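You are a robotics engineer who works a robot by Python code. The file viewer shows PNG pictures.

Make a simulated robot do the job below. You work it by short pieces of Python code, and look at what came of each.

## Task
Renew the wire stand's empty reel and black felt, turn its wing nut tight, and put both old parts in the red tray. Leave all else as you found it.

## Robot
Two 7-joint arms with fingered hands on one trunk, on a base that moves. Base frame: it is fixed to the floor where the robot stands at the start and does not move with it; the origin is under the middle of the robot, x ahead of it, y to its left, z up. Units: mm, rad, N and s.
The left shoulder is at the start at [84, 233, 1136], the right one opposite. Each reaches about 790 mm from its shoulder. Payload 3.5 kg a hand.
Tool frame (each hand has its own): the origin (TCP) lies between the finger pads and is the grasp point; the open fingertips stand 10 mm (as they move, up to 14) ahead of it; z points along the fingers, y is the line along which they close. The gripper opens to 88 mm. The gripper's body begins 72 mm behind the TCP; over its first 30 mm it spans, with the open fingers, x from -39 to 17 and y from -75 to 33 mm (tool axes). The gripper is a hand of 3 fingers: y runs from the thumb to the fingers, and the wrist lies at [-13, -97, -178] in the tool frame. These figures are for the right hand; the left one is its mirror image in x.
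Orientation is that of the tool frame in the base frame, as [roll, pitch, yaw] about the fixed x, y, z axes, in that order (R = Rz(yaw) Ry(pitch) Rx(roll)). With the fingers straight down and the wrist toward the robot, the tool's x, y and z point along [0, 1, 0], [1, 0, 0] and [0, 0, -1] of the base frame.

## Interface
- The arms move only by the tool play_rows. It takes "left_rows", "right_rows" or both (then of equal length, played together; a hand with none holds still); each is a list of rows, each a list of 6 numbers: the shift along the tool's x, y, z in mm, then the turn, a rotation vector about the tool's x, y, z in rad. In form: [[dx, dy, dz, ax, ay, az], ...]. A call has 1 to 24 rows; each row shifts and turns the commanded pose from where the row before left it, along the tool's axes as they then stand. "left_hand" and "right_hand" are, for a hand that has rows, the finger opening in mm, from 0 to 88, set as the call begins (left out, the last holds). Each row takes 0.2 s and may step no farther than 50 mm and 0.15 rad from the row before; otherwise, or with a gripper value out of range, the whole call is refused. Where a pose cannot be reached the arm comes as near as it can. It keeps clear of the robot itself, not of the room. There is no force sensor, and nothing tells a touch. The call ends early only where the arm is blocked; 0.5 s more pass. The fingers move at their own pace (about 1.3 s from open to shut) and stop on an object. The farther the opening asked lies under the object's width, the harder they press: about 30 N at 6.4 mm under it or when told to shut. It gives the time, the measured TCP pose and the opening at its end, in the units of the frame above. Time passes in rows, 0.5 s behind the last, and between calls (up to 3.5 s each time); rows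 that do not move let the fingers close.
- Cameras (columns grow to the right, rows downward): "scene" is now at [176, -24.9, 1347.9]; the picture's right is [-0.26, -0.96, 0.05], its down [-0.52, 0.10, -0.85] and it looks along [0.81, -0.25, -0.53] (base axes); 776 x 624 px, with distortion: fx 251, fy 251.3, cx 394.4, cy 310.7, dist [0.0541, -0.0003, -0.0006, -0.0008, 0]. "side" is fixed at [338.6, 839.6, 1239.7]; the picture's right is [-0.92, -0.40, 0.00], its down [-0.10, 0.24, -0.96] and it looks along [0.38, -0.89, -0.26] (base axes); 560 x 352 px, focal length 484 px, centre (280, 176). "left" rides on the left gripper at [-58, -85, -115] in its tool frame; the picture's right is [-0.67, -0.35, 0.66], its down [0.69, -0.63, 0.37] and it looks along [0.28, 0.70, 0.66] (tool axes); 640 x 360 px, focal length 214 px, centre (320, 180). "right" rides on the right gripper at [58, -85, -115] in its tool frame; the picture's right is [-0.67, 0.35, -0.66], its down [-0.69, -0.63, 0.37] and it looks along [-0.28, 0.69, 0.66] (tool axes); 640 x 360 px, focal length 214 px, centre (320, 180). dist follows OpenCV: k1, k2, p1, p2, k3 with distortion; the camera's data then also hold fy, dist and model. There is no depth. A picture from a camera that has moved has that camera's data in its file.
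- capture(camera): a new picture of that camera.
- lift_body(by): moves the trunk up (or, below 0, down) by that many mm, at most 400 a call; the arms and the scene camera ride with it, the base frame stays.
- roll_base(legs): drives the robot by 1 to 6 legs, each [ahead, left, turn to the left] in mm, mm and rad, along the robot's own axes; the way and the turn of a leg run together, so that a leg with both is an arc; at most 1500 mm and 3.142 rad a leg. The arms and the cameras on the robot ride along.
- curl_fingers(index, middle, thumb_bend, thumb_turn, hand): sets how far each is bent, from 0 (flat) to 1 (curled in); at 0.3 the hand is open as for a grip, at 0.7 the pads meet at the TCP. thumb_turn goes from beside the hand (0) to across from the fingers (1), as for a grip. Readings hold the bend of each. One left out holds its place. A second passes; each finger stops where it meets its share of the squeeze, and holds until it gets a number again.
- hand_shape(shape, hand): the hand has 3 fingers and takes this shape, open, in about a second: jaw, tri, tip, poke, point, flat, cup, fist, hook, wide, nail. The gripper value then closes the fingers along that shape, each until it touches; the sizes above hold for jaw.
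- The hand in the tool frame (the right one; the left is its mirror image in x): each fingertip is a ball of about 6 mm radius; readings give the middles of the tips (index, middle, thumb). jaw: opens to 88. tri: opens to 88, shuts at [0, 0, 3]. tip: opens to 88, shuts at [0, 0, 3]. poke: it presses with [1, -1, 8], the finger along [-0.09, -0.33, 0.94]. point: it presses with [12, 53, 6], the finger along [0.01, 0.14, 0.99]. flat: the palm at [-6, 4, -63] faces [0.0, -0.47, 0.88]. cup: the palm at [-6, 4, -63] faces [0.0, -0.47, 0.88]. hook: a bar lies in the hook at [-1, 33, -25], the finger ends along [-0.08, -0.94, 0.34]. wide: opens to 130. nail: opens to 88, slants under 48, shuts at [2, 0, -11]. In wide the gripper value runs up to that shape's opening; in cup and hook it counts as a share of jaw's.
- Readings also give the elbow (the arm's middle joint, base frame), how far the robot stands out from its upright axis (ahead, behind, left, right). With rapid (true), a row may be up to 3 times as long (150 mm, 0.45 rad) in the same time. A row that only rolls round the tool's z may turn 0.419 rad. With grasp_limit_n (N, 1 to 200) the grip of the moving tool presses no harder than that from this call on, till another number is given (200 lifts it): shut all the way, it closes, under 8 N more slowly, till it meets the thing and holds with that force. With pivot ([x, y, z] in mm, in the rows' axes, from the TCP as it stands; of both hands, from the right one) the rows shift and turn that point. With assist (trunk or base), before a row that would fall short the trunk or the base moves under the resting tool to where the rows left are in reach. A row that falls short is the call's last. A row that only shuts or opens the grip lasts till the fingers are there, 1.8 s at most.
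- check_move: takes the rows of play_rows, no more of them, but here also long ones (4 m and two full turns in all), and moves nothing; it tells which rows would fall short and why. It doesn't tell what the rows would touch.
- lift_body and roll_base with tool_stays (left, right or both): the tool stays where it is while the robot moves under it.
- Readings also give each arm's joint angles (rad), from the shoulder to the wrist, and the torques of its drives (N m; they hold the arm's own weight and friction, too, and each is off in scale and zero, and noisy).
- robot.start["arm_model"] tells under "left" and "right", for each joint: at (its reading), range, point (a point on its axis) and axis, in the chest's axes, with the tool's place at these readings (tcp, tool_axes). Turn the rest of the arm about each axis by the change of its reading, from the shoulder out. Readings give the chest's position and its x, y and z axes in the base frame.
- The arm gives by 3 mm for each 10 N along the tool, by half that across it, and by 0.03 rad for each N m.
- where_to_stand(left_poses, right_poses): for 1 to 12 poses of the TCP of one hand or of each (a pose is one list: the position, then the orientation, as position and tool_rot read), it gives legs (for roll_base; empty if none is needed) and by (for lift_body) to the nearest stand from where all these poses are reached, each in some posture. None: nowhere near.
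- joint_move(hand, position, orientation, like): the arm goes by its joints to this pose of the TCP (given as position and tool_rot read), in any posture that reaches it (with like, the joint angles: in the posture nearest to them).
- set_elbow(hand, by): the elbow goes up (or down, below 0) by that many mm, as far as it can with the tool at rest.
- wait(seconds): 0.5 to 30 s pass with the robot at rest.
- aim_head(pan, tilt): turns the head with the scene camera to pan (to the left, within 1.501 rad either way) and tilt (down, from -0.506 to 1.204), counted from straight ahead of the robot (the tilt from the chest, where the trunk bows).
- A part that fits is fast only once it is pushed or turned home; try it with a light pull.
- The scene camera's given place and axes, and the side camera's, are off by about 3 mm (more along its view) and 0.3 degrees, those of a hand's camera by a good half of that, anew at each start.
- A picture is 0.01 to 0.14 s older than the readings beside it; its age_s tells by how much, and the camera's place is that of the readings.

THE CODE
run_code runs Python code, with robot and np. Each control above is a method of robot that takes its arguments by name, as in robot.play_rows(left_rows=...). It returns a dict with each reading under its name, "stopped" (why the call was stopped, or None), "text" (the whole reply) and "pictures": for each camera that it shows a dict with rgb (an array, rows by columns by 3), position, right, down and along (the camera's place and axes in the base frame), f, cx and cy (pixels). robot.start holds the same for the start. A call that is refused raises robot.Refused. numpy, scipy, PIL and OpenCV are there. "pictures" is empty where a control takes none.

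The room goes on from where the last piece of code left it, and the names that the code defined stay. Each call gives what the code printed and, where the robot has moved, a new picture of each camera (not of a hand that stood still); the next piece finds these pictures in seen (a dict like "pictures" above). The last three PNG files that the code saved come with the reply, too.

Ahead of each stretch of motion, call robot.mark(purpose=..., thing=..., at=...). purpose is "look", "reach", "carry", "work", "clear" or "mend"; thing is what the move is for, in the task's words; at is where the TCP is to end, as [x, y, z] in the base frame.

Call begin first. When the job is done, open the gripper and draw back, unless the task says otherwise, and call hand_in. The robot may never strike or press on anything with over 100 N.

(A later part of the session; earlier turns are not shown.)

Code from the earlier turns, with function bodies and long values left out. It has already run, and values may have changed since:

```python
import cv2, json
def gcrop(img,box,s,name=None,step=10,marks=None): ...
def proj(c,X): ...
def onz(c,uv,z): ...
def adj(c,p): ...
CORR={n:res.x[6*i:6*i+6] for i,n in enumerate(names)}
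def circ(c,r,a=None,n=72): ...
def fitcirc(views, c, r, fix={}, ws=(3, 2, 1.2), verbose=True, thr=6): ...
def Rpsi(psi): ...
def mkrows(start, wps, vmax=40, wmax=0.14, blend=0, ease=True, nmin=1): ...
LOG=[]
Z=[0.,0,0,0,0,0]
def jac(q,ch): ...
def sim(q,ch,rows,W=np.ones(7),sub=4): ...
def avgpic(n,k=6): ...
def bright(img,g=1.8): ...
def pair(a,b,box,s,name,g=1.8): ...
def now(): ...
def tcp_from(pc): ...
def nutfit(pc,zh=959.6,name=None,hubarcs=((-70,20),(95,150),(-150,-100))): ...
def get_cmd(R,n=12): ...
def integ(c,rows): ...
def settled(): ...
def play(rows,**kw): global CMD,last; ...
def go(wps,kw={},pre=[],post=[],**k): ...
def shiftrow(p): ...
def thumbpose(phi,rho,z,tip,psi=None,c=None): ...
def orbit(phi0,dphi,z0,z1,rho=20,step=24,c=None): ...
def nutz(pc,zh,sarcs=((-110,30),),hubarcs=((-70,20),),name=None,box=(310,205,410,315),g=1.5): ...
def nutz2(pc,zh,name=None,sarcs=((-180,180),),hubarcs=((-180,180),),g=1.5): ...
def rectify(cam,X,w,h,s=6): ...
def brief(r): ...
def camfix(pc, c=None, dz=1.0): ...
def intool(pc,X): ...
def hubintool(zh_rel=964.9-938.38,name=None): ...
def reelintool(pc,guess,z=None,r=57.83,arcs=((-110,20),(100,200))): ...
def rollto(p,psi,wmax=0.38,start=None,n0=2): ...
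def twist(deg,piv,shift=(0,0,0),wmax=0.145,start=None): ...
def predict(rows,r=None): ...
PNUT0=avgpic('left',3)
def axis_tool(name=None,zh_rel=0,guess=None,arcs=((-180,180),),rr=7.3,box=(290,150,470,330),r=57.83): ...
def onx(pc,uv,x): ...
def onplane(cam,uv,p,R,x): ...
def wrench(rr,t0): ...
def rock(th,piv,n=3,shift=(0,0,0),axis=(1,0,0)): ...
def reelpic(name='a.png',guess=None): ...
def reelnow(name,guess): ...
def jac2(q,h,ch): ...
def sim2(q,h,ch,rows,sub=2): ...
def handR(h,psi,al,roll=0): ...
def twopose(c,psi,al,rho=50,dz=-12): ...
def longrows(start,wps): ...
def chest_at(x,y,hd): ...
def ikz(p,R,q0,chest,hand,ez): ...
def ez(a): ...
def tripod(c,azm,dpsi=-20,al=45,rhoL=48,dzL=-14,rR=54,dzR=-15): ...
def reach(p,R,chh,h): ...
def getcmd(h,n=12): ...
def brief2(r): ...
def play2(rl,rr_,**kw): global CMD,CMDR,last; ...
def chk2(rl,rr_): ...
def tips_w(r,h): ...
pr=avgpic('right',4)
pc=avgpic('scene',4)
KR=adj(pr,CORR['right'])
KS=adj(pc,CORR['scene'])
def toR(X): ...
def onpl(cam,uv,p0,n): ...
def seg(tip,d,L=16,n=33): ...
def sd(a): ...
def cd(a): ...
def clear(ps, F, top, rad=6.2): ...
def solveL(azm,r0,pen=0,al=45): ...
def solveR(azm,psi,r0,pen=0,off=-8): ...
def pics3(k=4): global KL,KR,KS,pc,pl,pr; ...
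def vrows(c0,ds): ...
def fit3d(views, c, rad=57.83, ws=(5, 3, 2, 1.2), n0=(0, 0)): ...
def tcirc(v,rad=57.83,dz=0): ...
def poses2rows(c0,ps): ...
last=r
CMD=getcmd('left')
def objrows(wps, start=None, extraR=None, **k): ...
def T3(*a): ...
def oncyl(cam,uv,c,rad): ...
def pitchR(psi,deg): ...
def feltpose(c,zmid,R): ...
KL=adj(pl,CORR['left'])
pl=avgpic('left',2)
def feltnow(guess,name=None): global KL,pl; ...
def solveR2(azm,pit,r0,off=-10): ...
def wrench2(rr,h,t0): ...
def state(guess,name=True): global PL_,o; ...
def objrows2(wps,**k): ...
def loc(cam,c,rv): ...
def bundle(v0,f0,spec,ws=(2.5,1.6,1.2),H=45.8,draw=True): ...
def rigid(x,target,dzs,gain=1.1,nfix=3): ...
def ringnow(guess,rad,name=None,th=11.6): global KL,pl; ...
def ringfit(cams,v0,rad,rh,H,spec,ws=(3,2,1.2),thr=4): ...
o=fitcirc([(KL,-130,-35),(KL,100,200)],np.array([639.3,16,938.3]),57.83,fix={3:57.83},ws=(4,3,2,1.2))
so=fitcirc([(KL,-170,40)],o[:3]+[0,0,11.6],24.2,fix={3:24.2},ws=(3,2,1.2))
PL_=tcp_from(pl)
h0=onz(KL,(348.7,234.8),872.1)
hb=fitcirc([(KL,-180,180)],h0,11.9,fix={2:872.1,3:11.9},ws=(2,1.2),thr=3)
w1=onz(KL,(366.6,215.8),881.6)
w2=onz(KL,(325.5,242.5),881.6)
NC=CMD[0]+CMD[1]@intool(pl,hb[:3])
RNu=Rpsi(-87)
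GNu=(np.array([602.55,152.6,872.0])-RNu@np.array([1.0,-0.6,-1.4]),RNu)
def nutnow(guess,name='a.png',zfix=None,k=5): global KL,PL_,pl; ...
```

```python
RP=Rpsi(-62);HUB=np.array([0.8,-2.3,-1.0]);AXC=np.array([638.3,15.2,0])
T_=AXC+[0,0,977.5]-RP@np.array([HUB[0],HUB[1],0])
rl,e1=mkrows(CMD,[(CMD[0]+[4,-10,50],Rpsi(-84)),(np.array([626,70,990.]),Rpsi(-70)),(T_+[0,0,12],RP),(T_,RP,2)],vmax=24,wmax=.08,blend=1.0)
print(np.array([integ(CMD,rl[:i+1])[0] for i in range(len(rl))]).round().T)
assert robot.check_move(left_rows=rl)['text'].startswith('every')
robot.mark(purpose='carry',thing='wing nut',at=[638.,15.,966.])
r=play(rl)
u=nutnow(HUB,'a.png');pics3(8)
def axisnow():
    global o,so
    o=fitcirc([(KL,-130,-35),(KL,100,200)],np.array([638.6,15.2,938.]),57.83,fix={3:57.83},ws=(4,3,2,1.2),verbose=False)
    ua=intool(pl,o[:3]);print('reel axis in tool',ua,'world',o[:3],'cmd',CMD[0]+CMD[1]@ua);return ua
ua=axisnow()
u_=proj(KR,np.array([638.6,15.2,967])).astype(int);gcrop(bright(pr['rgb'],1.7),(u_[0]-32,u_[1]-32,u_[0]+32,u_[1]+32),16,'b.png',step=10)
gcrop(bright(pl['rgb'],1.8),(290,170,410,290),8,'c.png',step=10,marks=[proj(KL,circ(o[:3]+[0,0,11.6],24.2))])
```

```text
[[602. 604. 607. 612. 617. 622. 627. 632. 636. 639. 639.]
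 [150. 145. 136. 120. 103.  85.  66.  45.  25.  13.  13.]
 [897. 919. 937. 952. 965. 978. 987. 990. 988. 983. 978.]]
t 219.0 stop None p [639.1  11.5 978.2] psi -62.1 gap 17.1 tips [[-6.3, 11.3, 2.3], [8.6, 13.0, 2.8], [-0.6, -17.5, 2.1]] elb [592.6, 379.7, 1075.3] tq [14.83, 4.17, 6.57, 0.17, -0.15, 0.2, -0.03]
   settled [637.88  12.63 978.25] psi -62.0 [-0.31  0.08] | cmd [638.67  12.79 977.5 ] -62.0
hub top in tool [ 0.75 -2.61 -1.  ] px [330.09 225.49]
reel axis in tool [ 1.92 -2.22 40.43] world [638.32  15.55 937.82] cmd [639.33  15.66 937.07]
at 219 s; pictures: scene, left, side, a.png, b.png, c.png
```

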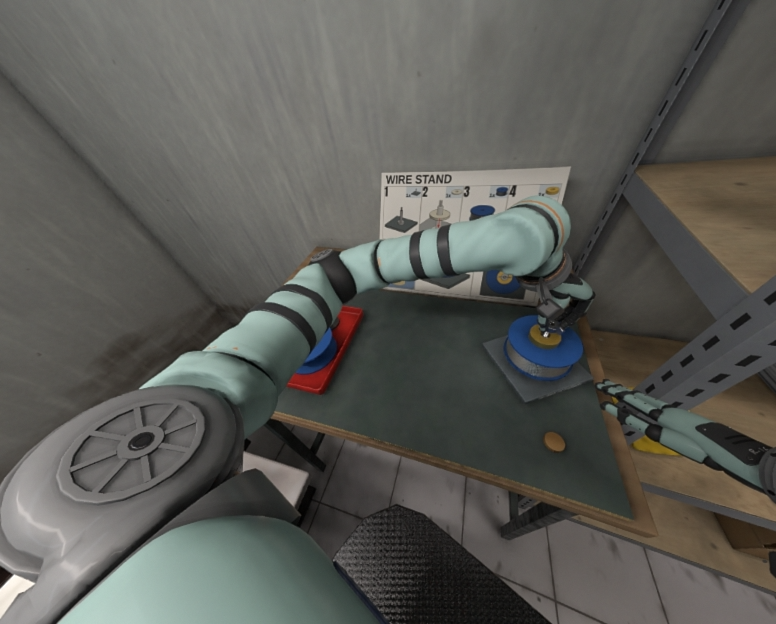

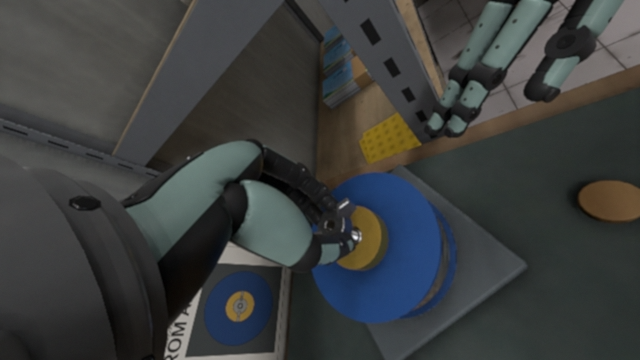

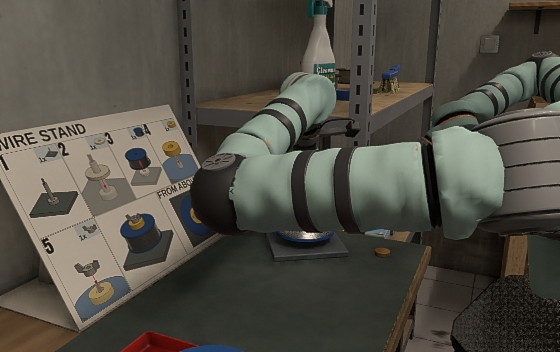

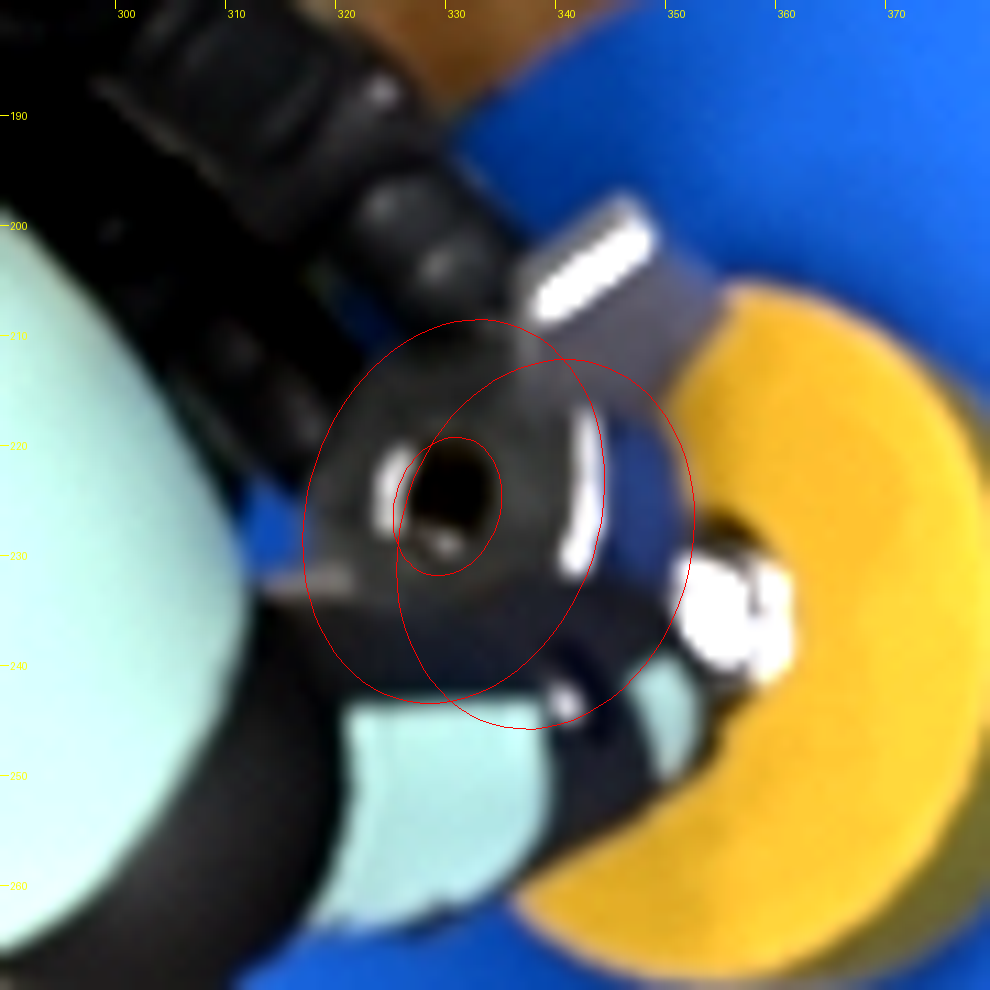

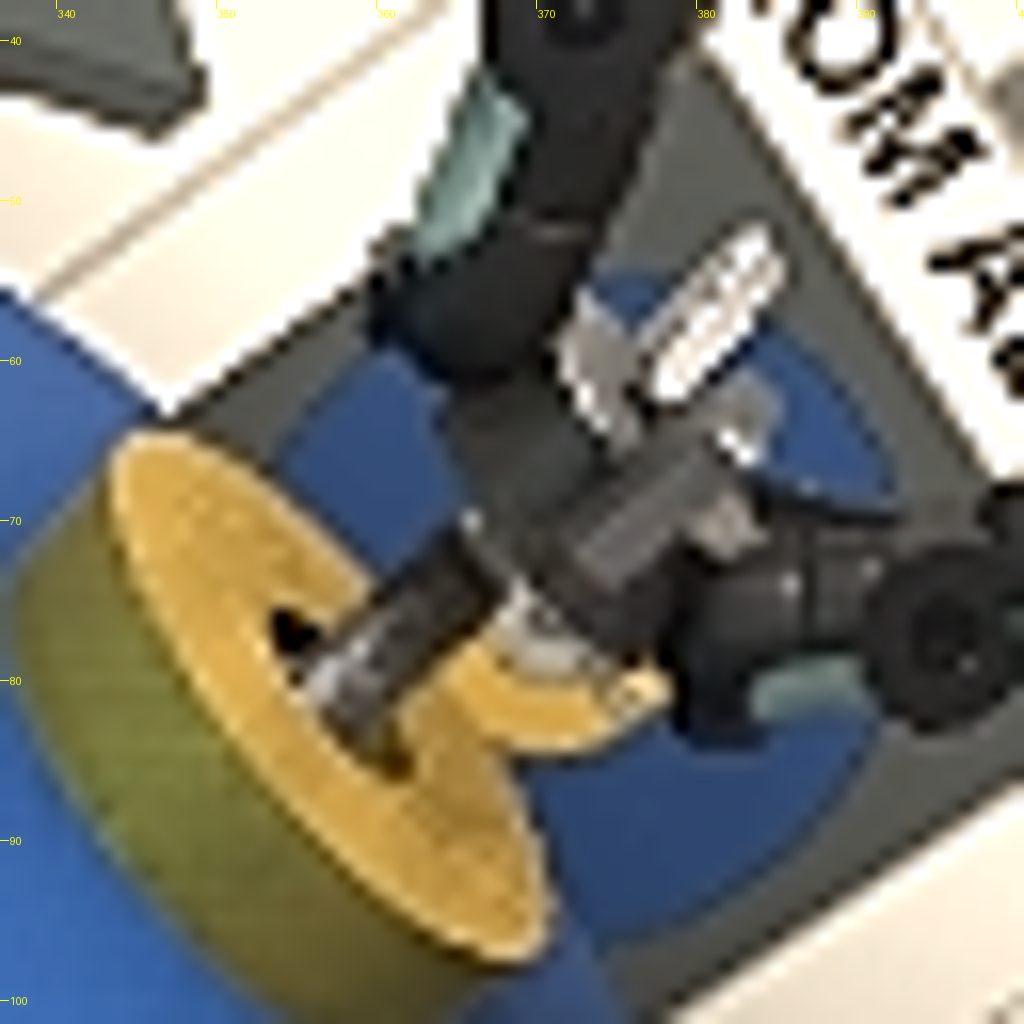

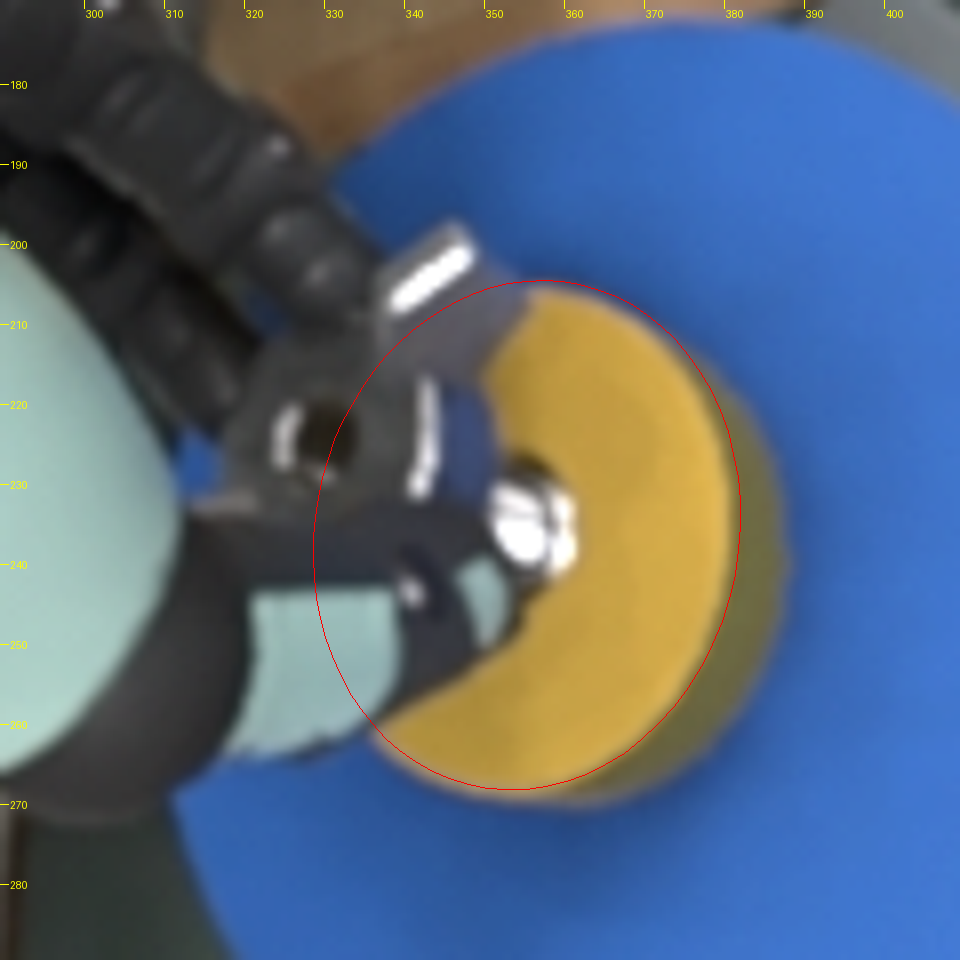

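```python
pics3(4)
from PIL import Image
u=nutnow([0.75,-2.6,-1.0],'a.png')
ua=axisnow()
Image.fromarray(pl['rgb'].astype(np.uint8)).resize((1280,720),Image.LANCZOS).save('b.png')
Image.fromarray(pr['rgb'].astype(np.uint8)).resize((1280,720),Image.LANCZOS).save('c.png')
print(last['text'][:3000])
```

```text
hub top in tool [ 0.79 -2.61 -1.  ] px [330.05 225.53]
reel axis in tool [ 1.88 -2.25 40.47] world [638.27  15.56 937.78] cmd [639.28  15.66 937.03]
clock: 219.0
left_position: [639.1, 11.5, 978.2]
left_tool_rot: [-3.137, 0.004, 0.487]
left_finger_gap: 17.1
left_shape: wide
left_bend: [0.64, 0.64, 0.6, 1.0]
left_fingertips: [[-6.3, 11.3, 2.3], [8.6, 13.0, 2.8], [-0.6, -17.5, 2.1]]
left_joint angles: [1.381, 0.717, -0.873, 1.827, 1.573, -1.583, 1.018]
left_joint torques: [14.83, 4.17, 6.57, 0.17, -0.15, 0.2, -0.03]
left_elbow: [592.6, 379.7, 1075.3]
right_position: [481.1, -80.8, 921.2]
right_tool_rot: [3.096, -0.053, 1.949]
right_finger_gap: 80.6
right_shape: flat
right_bend: [0.0, 0.01, 0.7, 0.0]
right_fingertips: [[9.1, 81.1, -20.6], [-8.9, 87.2, -12.3], [33.5, 47.1, -39.4]]
right_joint angles: [1.585, 1.398, -1.525, 2.45, -2.438, 0.894, -2.356]
right_joint torques: [8.85, 4.31, 4.58, -0.15, -0.27, -0.06, -0.07]
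right_elbow: [232.5, -362.9, 1181.1]
left joints allow a turn about the tool's z of: [1.745, -2.094]
trunk travel left (down, up): [-200.0, 255.0]
robot x, y, heading: [143.1, 169.2, -0.328]
stands out: [567.0, 256.0, 409.0, 548.0]
chest position: [165.4, 161.0, 1121.9]
chest axes: [[0.9325, -0.3161, -0.1747], [0.3212, 0.947, 0.0004], [0.1653, -0.0565, 0.9846]]
head pan, tilt: [0.599, 0.649]
at 219 s; pictures: a.png, b.png, c.png
```

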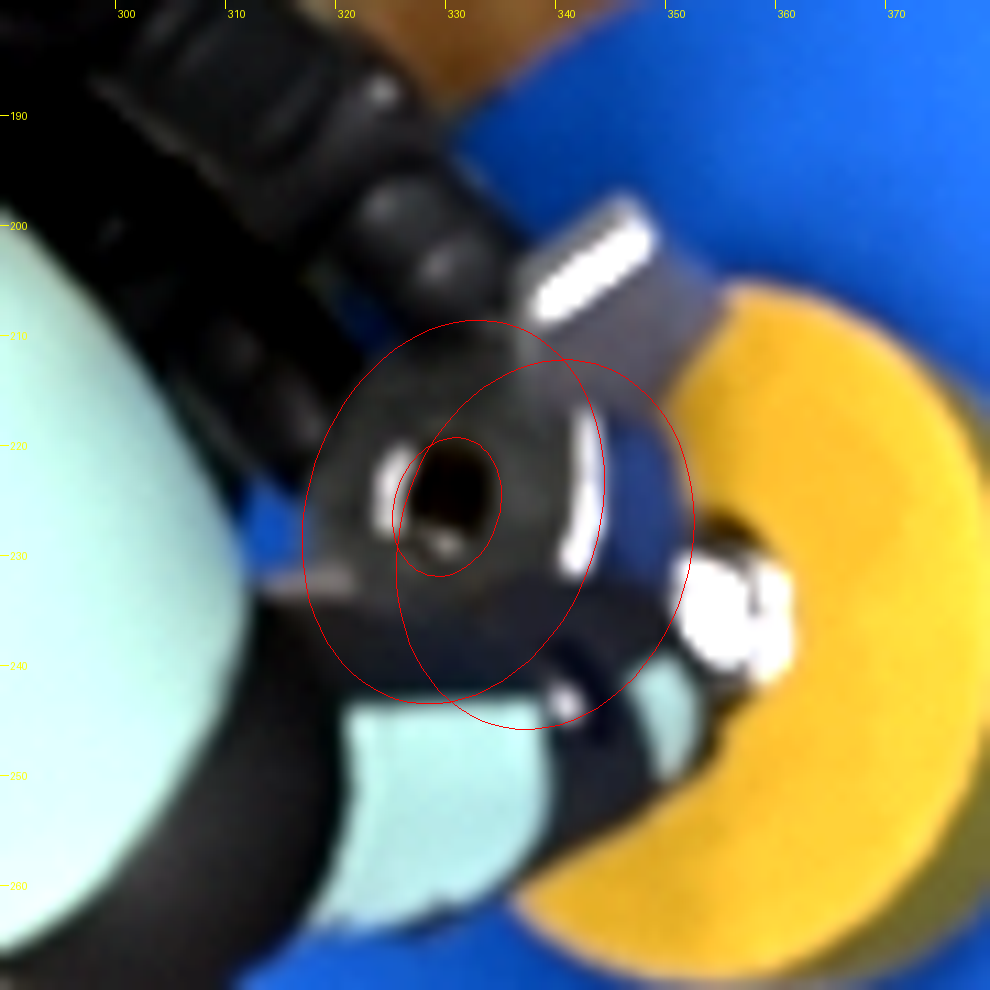

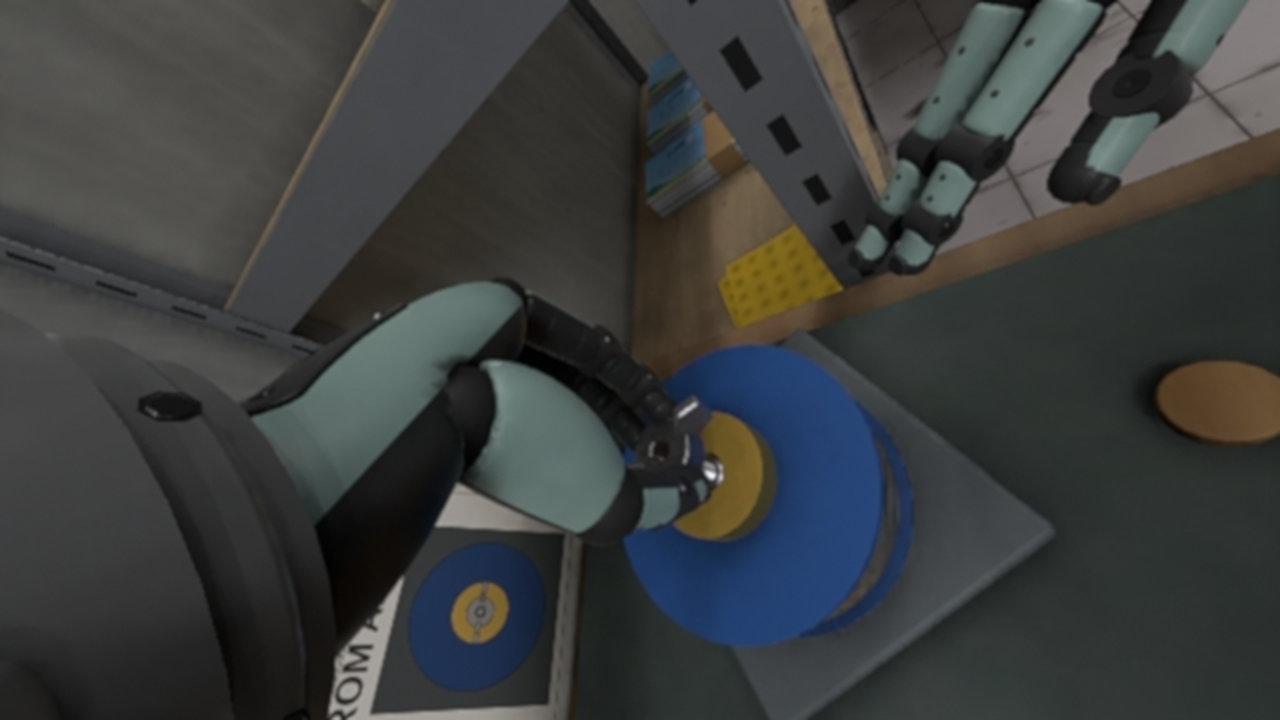

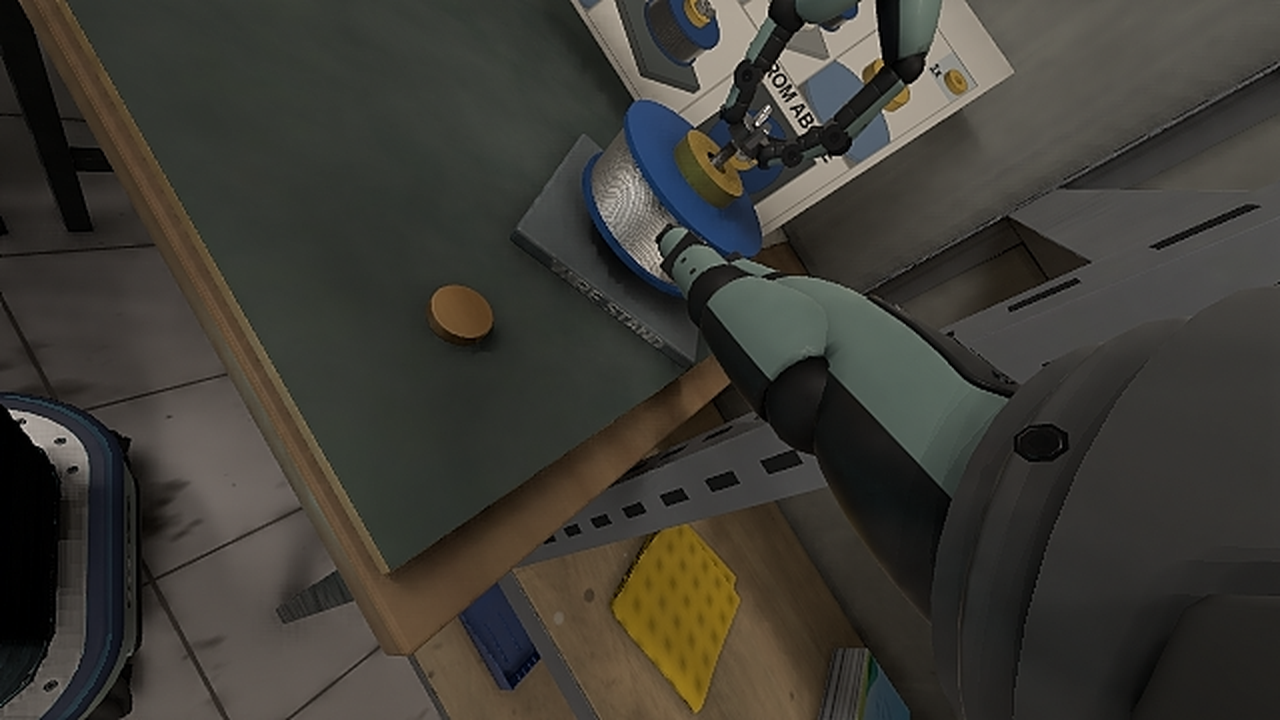

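```python
b=proj(KR,np.array([638.6,15.3,964.]));print(b)
gcrop(np.clip((pr['rgb'].astype(float)-10)*2.5,0,255).astype(np.uint8),(330,35,410,115),12,'a.png',step=10)
pb=CMD[0]+CMD[1]@np.array([1.0,0.35,0]);print(pb)
for d in (-40,-60,-75):
    rows=[[1.0,0.35,0,0,0,0]]+[[0,0,7,0,0,0]]*2+twist(d,[0.8,-2.6,0],start=(pb-[0,0,14],CMD[1]))
    c=robot.check_move(left_rows=rows);print(d,c['text'][:300]);predict(rows)
```

```text
[367.1   72.42]
[639.72  12.95 977.5 ]
-40 every row is in reach
left fingertips at the last pose, as now bent (base frame): [[630.0, 3.0, 961.0], [645.0, -1.0, 961.0], [641.0, 30.0, 962.0]]
elbow z [1076. 1071. 1067. 1064. 1060. 1057. 1055. 1054. 1053.] end [ 589.  365. 1053.] 
 q end [ 1.32  0.64 -0.76  1.57  1.99 -1.59  0.08] min margin [1.59 1.04 1.69 0.69 0.87 1.27 1.99]
-60 every row is in reach
left fingertips at the last pose, as now bent (base frame): [[627.0, 7.0, 961.0], [639.0, -2.0, 961.0], [646.0, 29.0, 962.0]]
elbow z [1076. 1071. 1067. 1064. 1061. 1058. 1055. 1054. 1053. 1054. 1056. 1058.] end [ 589.  340. 1058.] 
 q end [ 1.36  0.57 -0.75  1.39  2.24 -1.78 -0.25] min margin [1.59 0.97 1.69 0.69 0.62 1.08 1.99]
-75 every row is in reach
left fingertips at the last pose, as now bent (base frame): [[625.0, 11.0, 961.0], [634.0, -1.0, 961.0], [650.0, 27.0, 962.0]]
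elbow z [1076. 1071. 1067. 1064. 1061. 1058. 1055. 1054. 1053. 1054. 1056. 1060. 1064. 1067.] end [ 588.  317. 1067.] 
 q end [ 1.42  0.51 -0.76  1.24  2.42 -1.97 -0.44] min margin [1.55 0.91 1.69 0.69 0.45 0.89 1.99]
at 219 s; pictures: scene, side, a.png
```

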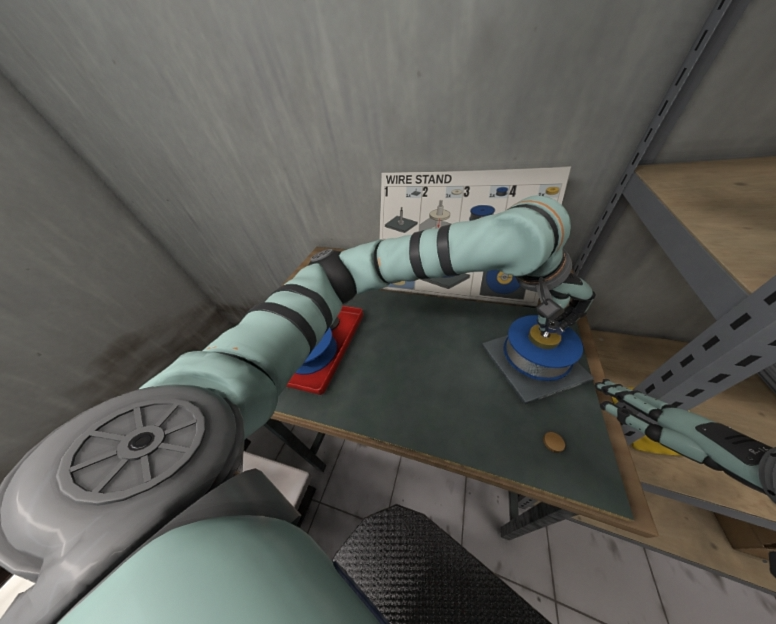

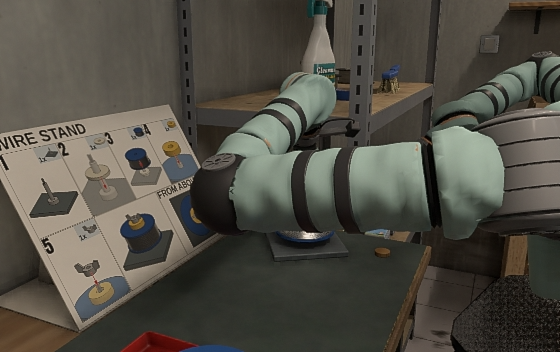

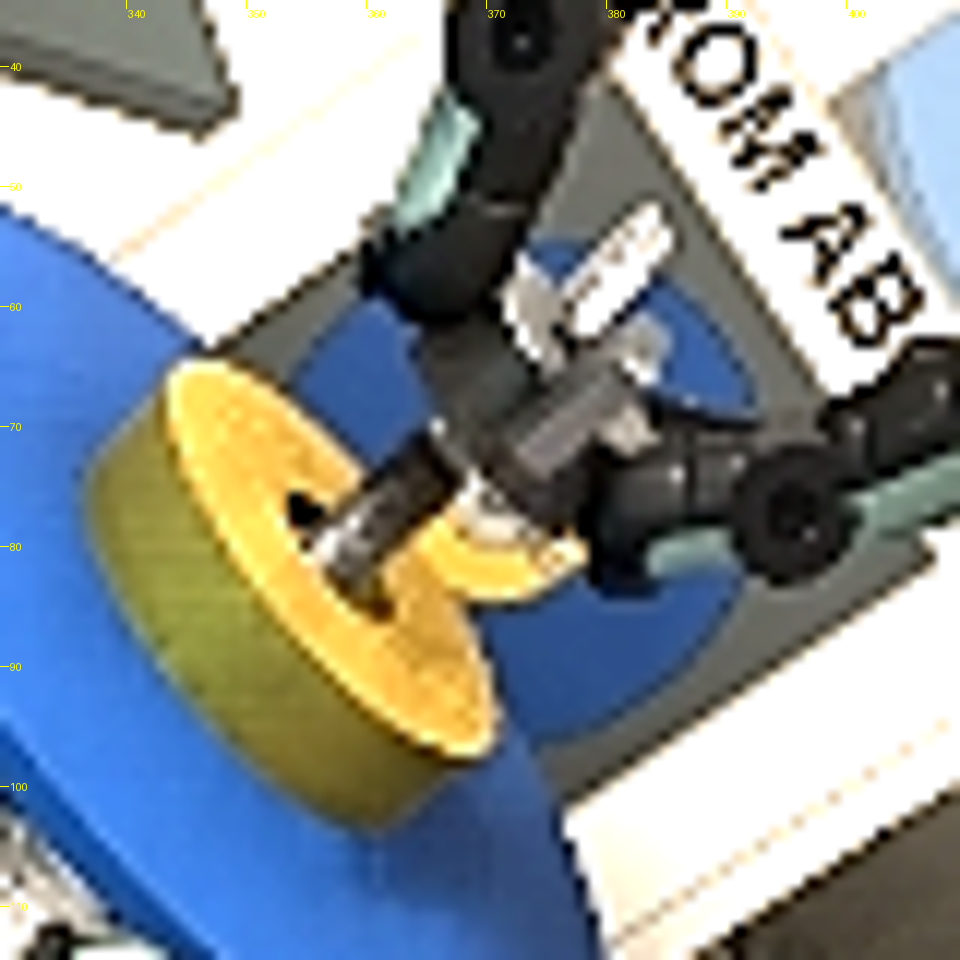

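```python
tq_free=np.array(last['left_joint torques'])
robot.mark(purpose='carry',thing='wing nut onto the stud',at=[639.7,13.0,963.0])
r=play([[1.0,0.35,1.5,0,0,0],[0,0,2.5,0,0,0],[0,0,3,0,0,0],[0,0,3,0,0,0],[0,0,2.5,0,0,0],[0,0,2,0,0,0]])
print(CMD[0]); print(wrench2(r,'left',tq_free))
pics3(4)
u=nutnow([0.75,-2.6,-1.0],'a.png')
ua=axisnow()
gcrop(np.clip((pr['rgb'].astype(float)-10)*2.5,0,255).astype(np.uint8),(330,35,410,115),12,'b.png',step=10)
```

```text
t 220.6 stop None p [640.1  12.3 962.9] psi -62.1 gap 15.9 tips [[-5.3, 8.5, 2.3], [8.8, 9.0, 3.2], [-1.7, -12.3, 0.6]] elb [592.4, 380.5, 1065.1] tq [14.98, 5.15, 6.47, 0.05, -0.35, 0.0, 0.02]
   settled [640.87  12.91 962.81] psi -62.1 [-0.29  0.17] | cmd [639.72  12.95 963.  ] -62.0
[639.72  12.95 963.  ]
[ 0.12  1.5   0.15 -0.11 -0.12  0.15]
hub top in tool [-0.01 -1.48 -1.  ] px [330.22 223.52]
reel axis in tool [ 0.88 -2.68 26.93] world [640.25  15.77 935.88] cmd [639.24  15.74 936.07]
at 221 s; pictures: scene, left, side, a.png, b.png
```

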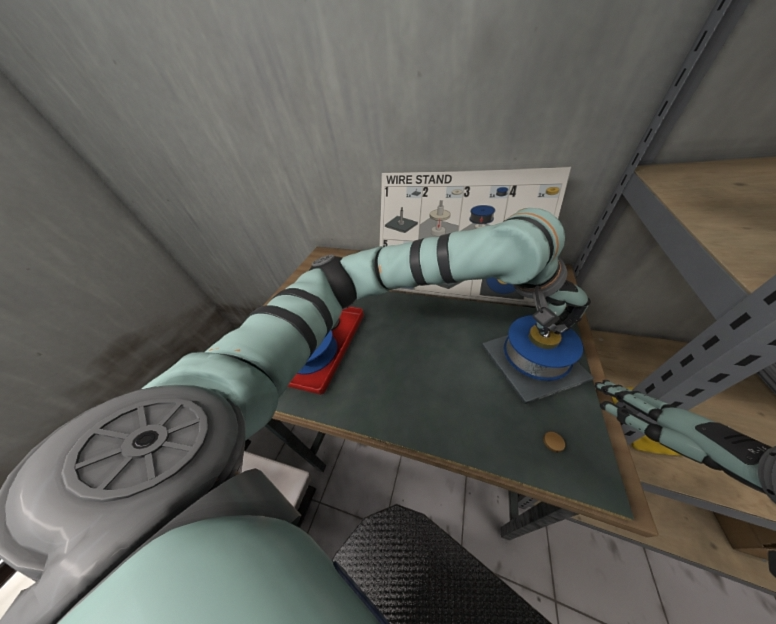

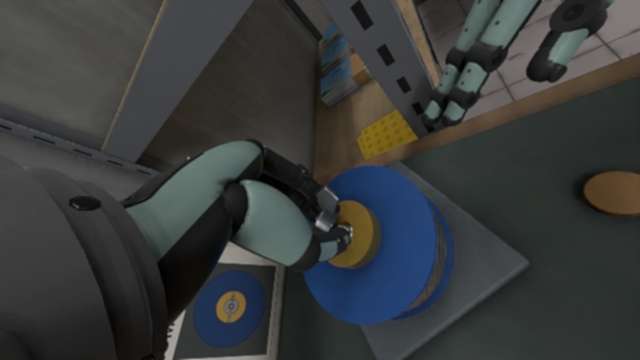

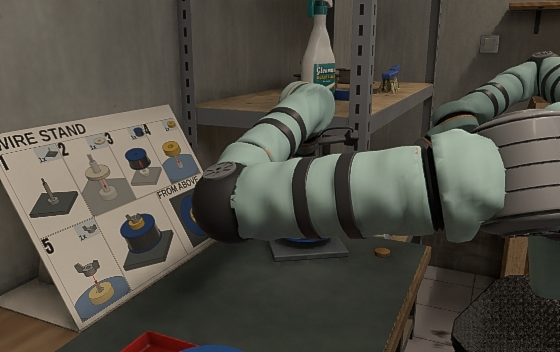

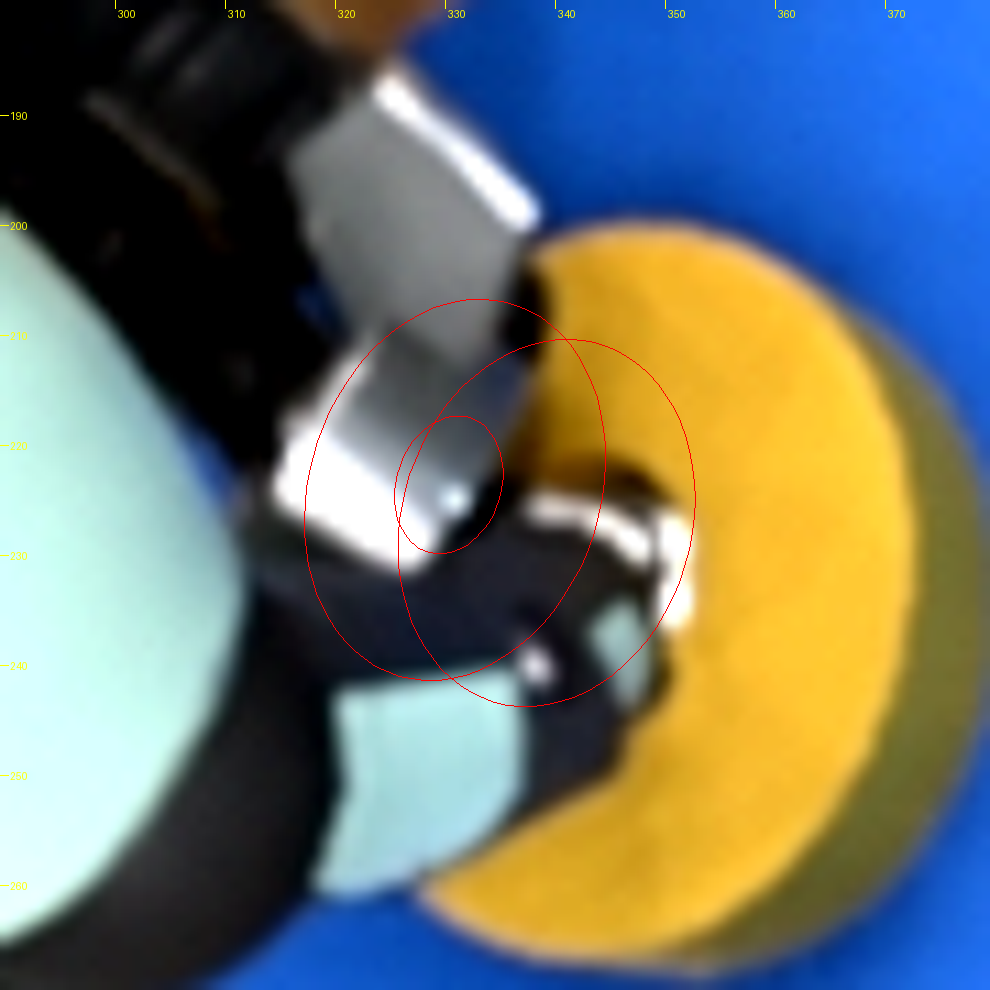

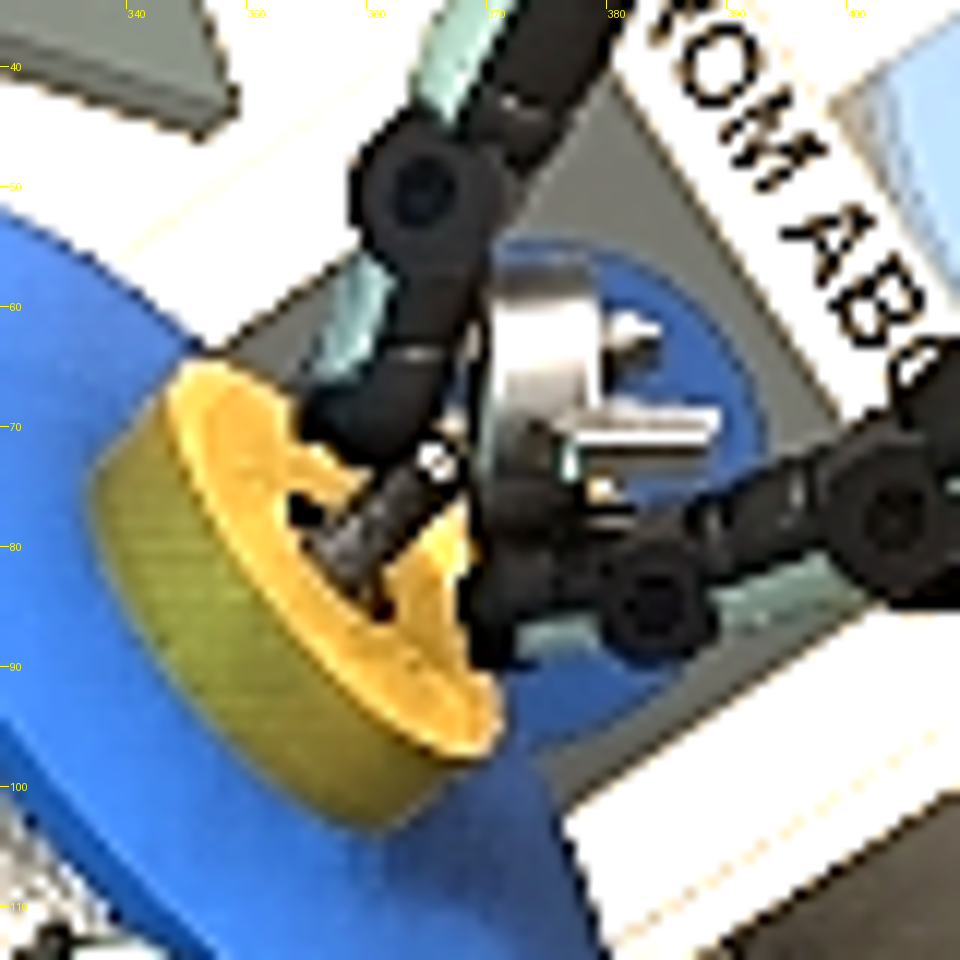

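```python
print(last['text'][:700])
pics3(8)
print('R cam',KR['position'] if isinstance(KR,dict) else KR)
def rotview(p,K,c,half,s,gain=2.5,off=10,name=None):
    # crop about world point c, rotated so that world up is up
    a=proj(K,np.array(c,float));b=proj(K,np.array(c,float)+[0,0,10]);d=b-a;ang=np.arctan2(d[0],-d[1])
    ca,sa=np.cos(ang),np.sin(ang);N=int(2*half*s)
    M=np.array([[ca/s,-sa/s,0],[sa/s,ca/s,0]]);M[:,2]=a-M[:,:2]@np.array([N/2,N/2])
    im=cv2.warpAffine(np.clip((p['rgb'].astype(np.float32)-off)*gain,0,255),M,(N,N),flags=cv2.INTER_CUBIC|cv2.WARP_INVERSE_MAP)
    im=np.clip(im,0,255).astype(np.uint8)
    Mi=cv2.invertAffineTransform(M)
    if name: Image.fromarray(im).save(name)
    return im,(lambda q: (np.atleast_2d(q)@Mi[:,:2].T+Mi[:,2]))
import cv2
im,T=rotview(pr,KR,[638.6,15.3,966],32,15,gain=3.2,off=8,name='a.png')
gcrop(np.clip((pl['rgb'].astype(float)-15)*4,0,255).astype(np.uint8),(280,160,380,270),9,'b.png',step=10)
b=proj(KS,np.array([638.6,15.3,966.]));print(b)
gcrop(np.clip((pc['rgb'].astype(float)-15)*2.5,0,255).astype(np.uint8),(525,305,575,355),18,'c.png',step=10)
```

```text
clock: 220.6
left_position: [640.1, 12.3, 962.9]
left_tool_rot: [-3.137, 0.004, 0.487]
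left_finger_gap: 15.9
left_shape: wide
left_bend: [0.69, 0.69, 0.61, 1.0]
left_fingertips: [[-5.3, 8.5, 2.3], [8.8, 9.0, 3.2], [-1.7, -12.3, 0.6]]
left_joint angles: [1.349, 0.712, -0.88, 1.827, 1.536, -1.557, 1.0]
left_joint torques: [14.98, 5.15, 6.47, 0.05, -0.35, 0.0, 0.02]
left_elbow: [592.4, 380.5, 1065.1]
right_position: [481.5, -80.8, 920.7]
right_tool_rot: [3.096, -0.053, 1.949]
right_finger_gap: 80.6
right_shape: flat
right_bend: [0.0, 0.01, 0.7, 0.0]
right_fingertips: [[9.1, 81.1, -20.6], [-9.5, 86.0, -13.2], [33.5, 47.1, -39.4]]
right_joint angles: [1.585, 1.396, -1.525, 2.449, -2.436, 0.892, -
R cam [ 377.66  -67.32 1036.06]
[549.14 328.2 ]
at 221 s; pictures: a.png, b.png, c.png
```

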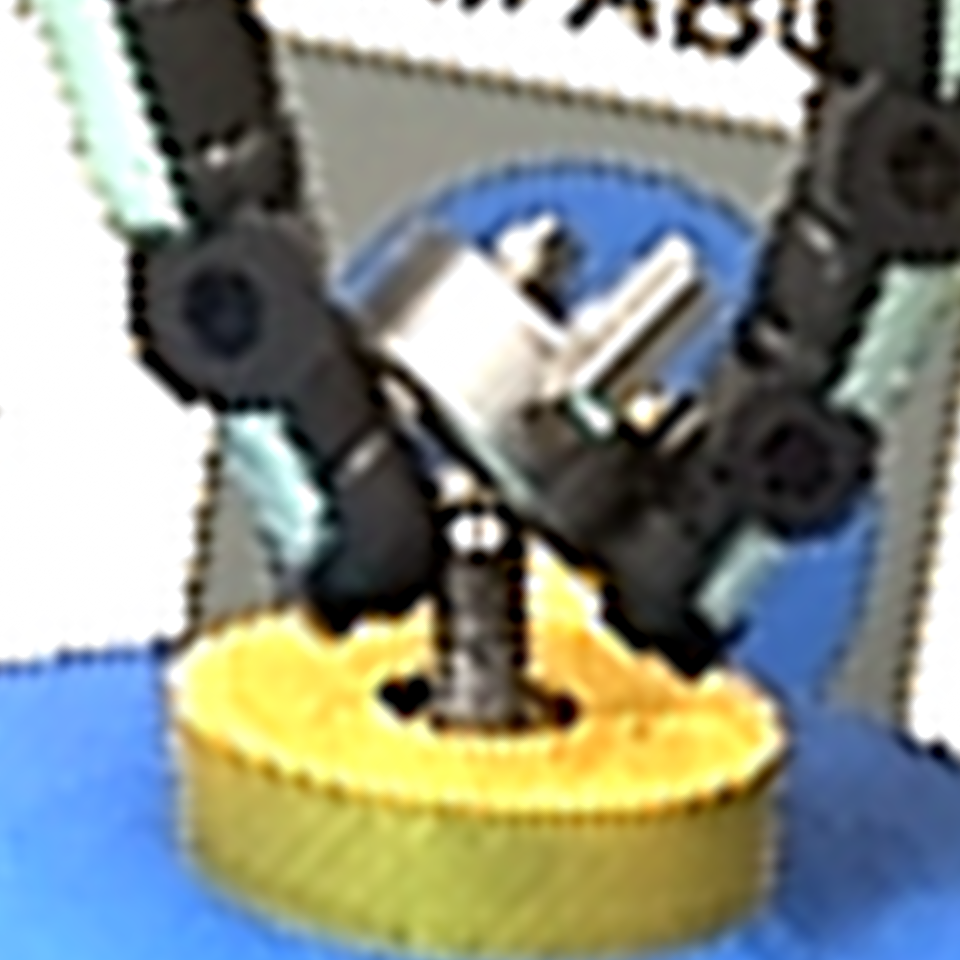

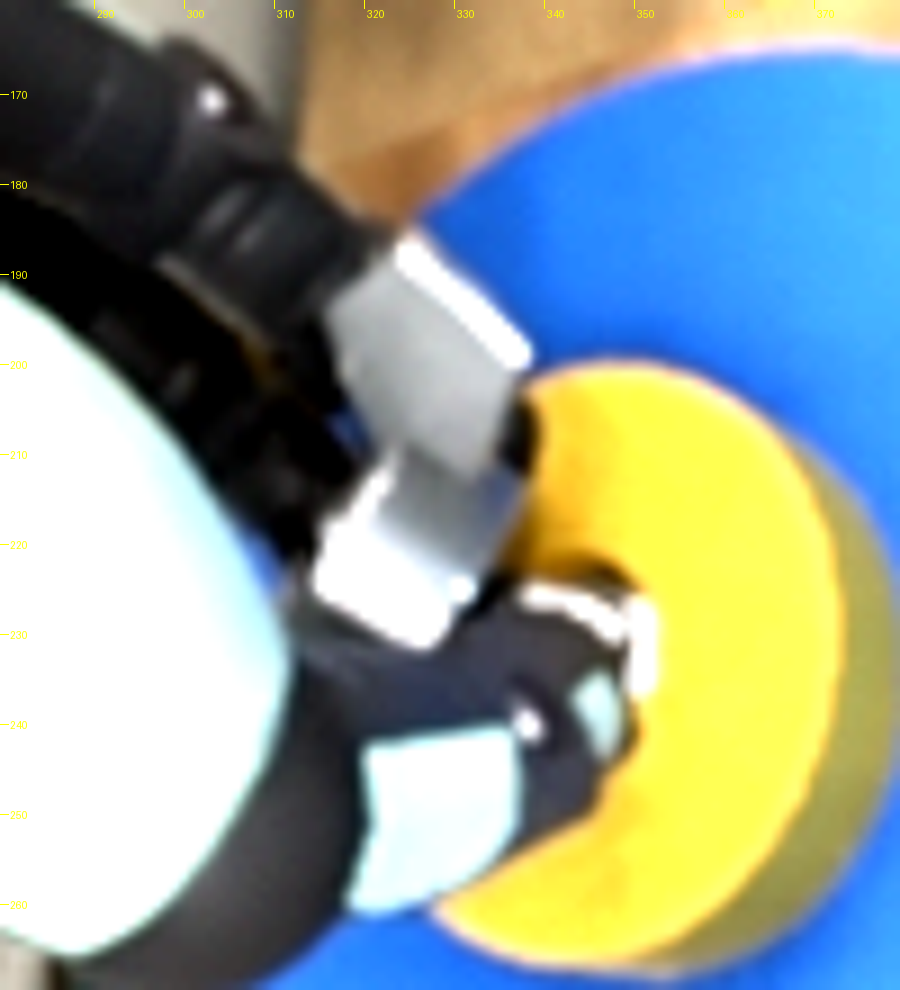

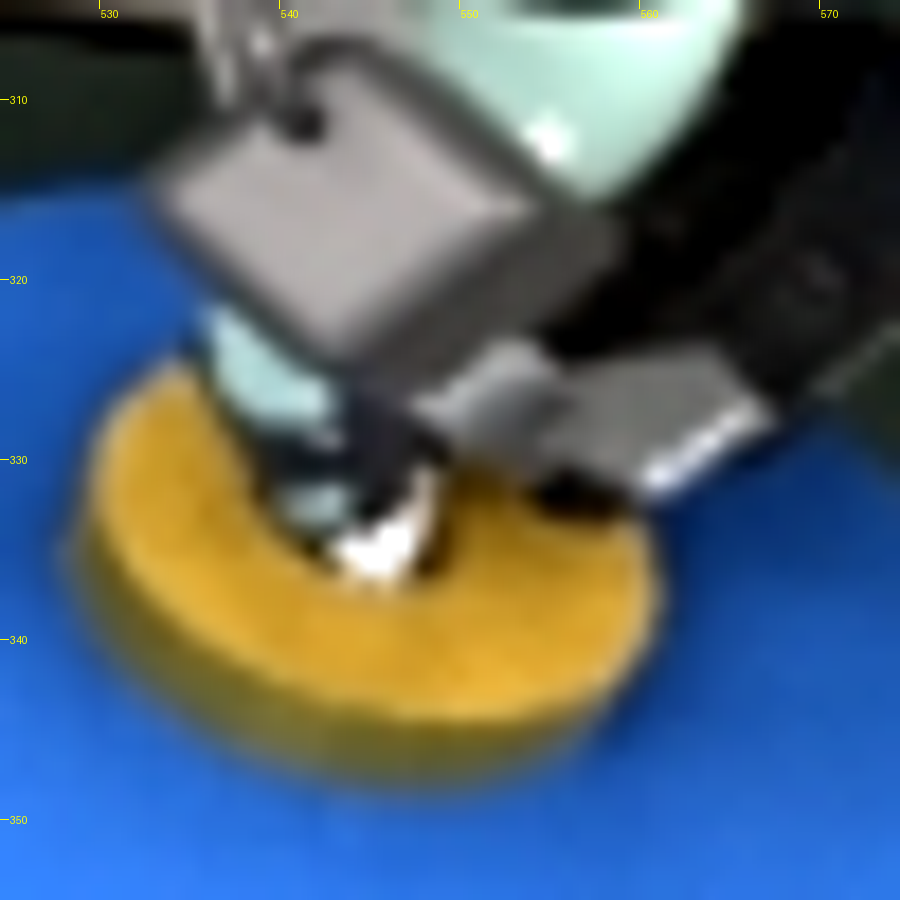

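```python
# bend <-> tip map from the log
seenb={}
for L in LOG:
    if 'left_bend' in L and L.get('left_shape') in('wide','jaw'):
        seenb.setdefault(round(L['left_finger_gap']),[]).append((L['left_bend'],L['left_fingertips'],L['left_shape']))
for g in sorted(seenb):
    if g<60:
        b=np.mean([x[0] for x in seenb[g]],0);t=np.mean([x[1] for x in seenb[g]],0);print(g,len(seenb[g]),b,t.round(1).tolist())
PL_=tcp_from(pl)
sp=fitcirc([(KL,-150,-20)],np.array([640.2,15.8,948.]),24.2,fix={3:24.2},ws=(3,2,1.2),verbose=True)
print(sp,intool(pl,sp[:3]))
```

```text
6 1 [0.66 0.7  0.66 1.  ] [[-4.7, 10.0, 3.6], [9.6, 6.1, 2.7], [-0.2, -10.7, 1.6]]
9 1 [0.72 0.65 0.66 1.  ] [[-3.8, 1.9, 1.4], [8.6, 12.4, 3.0], [6.1, -8.5, 1.3]]
12 3 [0.65 0.67 0.63 1.  ] [[-4.8, 11.5, 3.3], [9.0, 10.2, 2.4], [4.6, -9.0, 0.4]]
14 2 [0.65 0.65 0.61 1.  ] [[-5.4, 12.9, 3.4], [11.0, 12.4, 3.2], [0.6, -14.1, 1.4]]
15 2 [0.64 0.64 0.61 1.  ] [[-5.0, 12.4, 4.0], [8.8, 13.0, 3.2], [-0.2, -15.4, 2.6]]
16 3 [0.66 0.66 0.6  1.  ] [[-4.9, 11.1, 3.1], [9.3, 11.6, 3.0], [-0.1, -15.9, 1.5]]
17 1 [0.64 0.64 0.6  1.  ] [[-6.3, 11.3, 2.3], [8.6, 13.0, 2.8], [-0.6, -17.5, 2.1]]
18 3 [0.64 0.64 0.6  1.  ] [[-4.7, 13.1, 2.8], [9.0, 12.3, 3.2], [-0.1, -17.9, 2.4]]
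19 2 [0.64 0.65 0.6  1.  ] [[-4.4, 13.3, 3.6], [9.5, 12.5, 2.8], [-0.1, -16.4, 1.6]]
35 4 [0.54 0.54 0.55 1.  ] [[-5.0, 24.0, 2.8], [9.0, 23.5, 3.8], [-0.1, -24.7, 1.8]]
36 3 [0.54 0.54 0.54 1.  ] [[-5.3, 24.0, 3.0], [8.6, 24.3, 2.8], [-0.2, -25.2, 2.5]]
37 1 [0.54 0.54 0.52 1.  ] [[-5.2, 24.7, 4.0], [9.7, 24.0, 3.9], [0.1, -28.5, 3.0]]
38 5 [0.53 0.53 0.52 1.  ] [[-5.3, 25.5, 3.1], [9.5, 24.6, 3.3], [-0.2, -26.8, 2.7]]
39 1 [0.53 0.53 0.52 1.  ] [[-5.8, 25.3, 3.0], [9.1, 24.9, 2.7], [0.2, -24.8, 2.4]]
40 2 [0.52 0.53 0.52 1.  ] [[-5.6, 25.5, 3.0], [9.4, 25.1, 3.2], [0.5, -27.3, 1.6]]
42 1 [0.52 0.52 0.47 1.  ] [[-4.5, 25.7, 4.4], [8.4, 25.8, 3.8], [-0.1, -27.2, 3.1]]
43 2 [0.49 0.54 0.5  1.  ] [[-4.9, 28.7, 3.1], [8.8, 24.0, 3.0], [0.1, -29.9, 2.2]]
44 2 [0.49 0.52 0.51 1.  ] [[-5.0, 28.8, 3.0], [8.8, 26.4, 3.6], [0.2, -29.9, 2.6]]
45 2 [0.49 0.49 0.5  1.  ] [[-4.8, 29.2, 3.1], [9.2, 28.8, 3.0], [0.0, -28.5, 2.9]]
46 1 [0.49 0.48 0.5  1.  ] [[-5.8, 29.2, 3.4], [9.1, 31.3, 3.5], [-0.4, -30.3, 2.2]]
47 2 [0.48 0.49 0.49 1.  ] [[-5.2, 30.0, 3.0], [9.0, 28.4, 3.1], [0.2, -30.5, 2.6]]
48 2 [0.48 0.47 0.5  1.  ] [[-5.8, 30.7, 2.9], [9.3, 30.4, 3.0], [0.2, -30.9, 2.2]]
49 3 [0.47 0.48 0.49 1.  ] [[-4.8, 30.5, 2.6], [9.7, 30.9, 3.1], [0.2, -31.1, 2.0]]
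50 5 [0.45 0.49 0.47 1.  ] [[-3.4, 33.1, 3.2], [10.4, 29.0, 2.6], [4.1, -31.9, 2.2]]
51 2 [0.45 0.49 0.46 1.  ] [[-2.8, 33.6, 3.4], [9.1, 28.9, 2.6], [7.6, -31.6, 2.0]]
54 1 [0.44 0.45 0.47 1.  ] [[-4.9, 33.9, 3.1], [9.6, 33.1, 2.8], [0.1, -34.4, 2.5]]
55 2 [0.46 0.45 0.45 0.99] [[-4.6, 32.7, 4.4], [9.3, 32.9, 2.7], [-0.4, -34.2, 3.3]]
[642.7   14.94 945.23  24.2 ] n 23 med 0.08
[642.7   14.94 945.23  24.2 ] [ 2.62 -0.86 17.57]
at 221 s; pictures: none, as the robot has not moved
```

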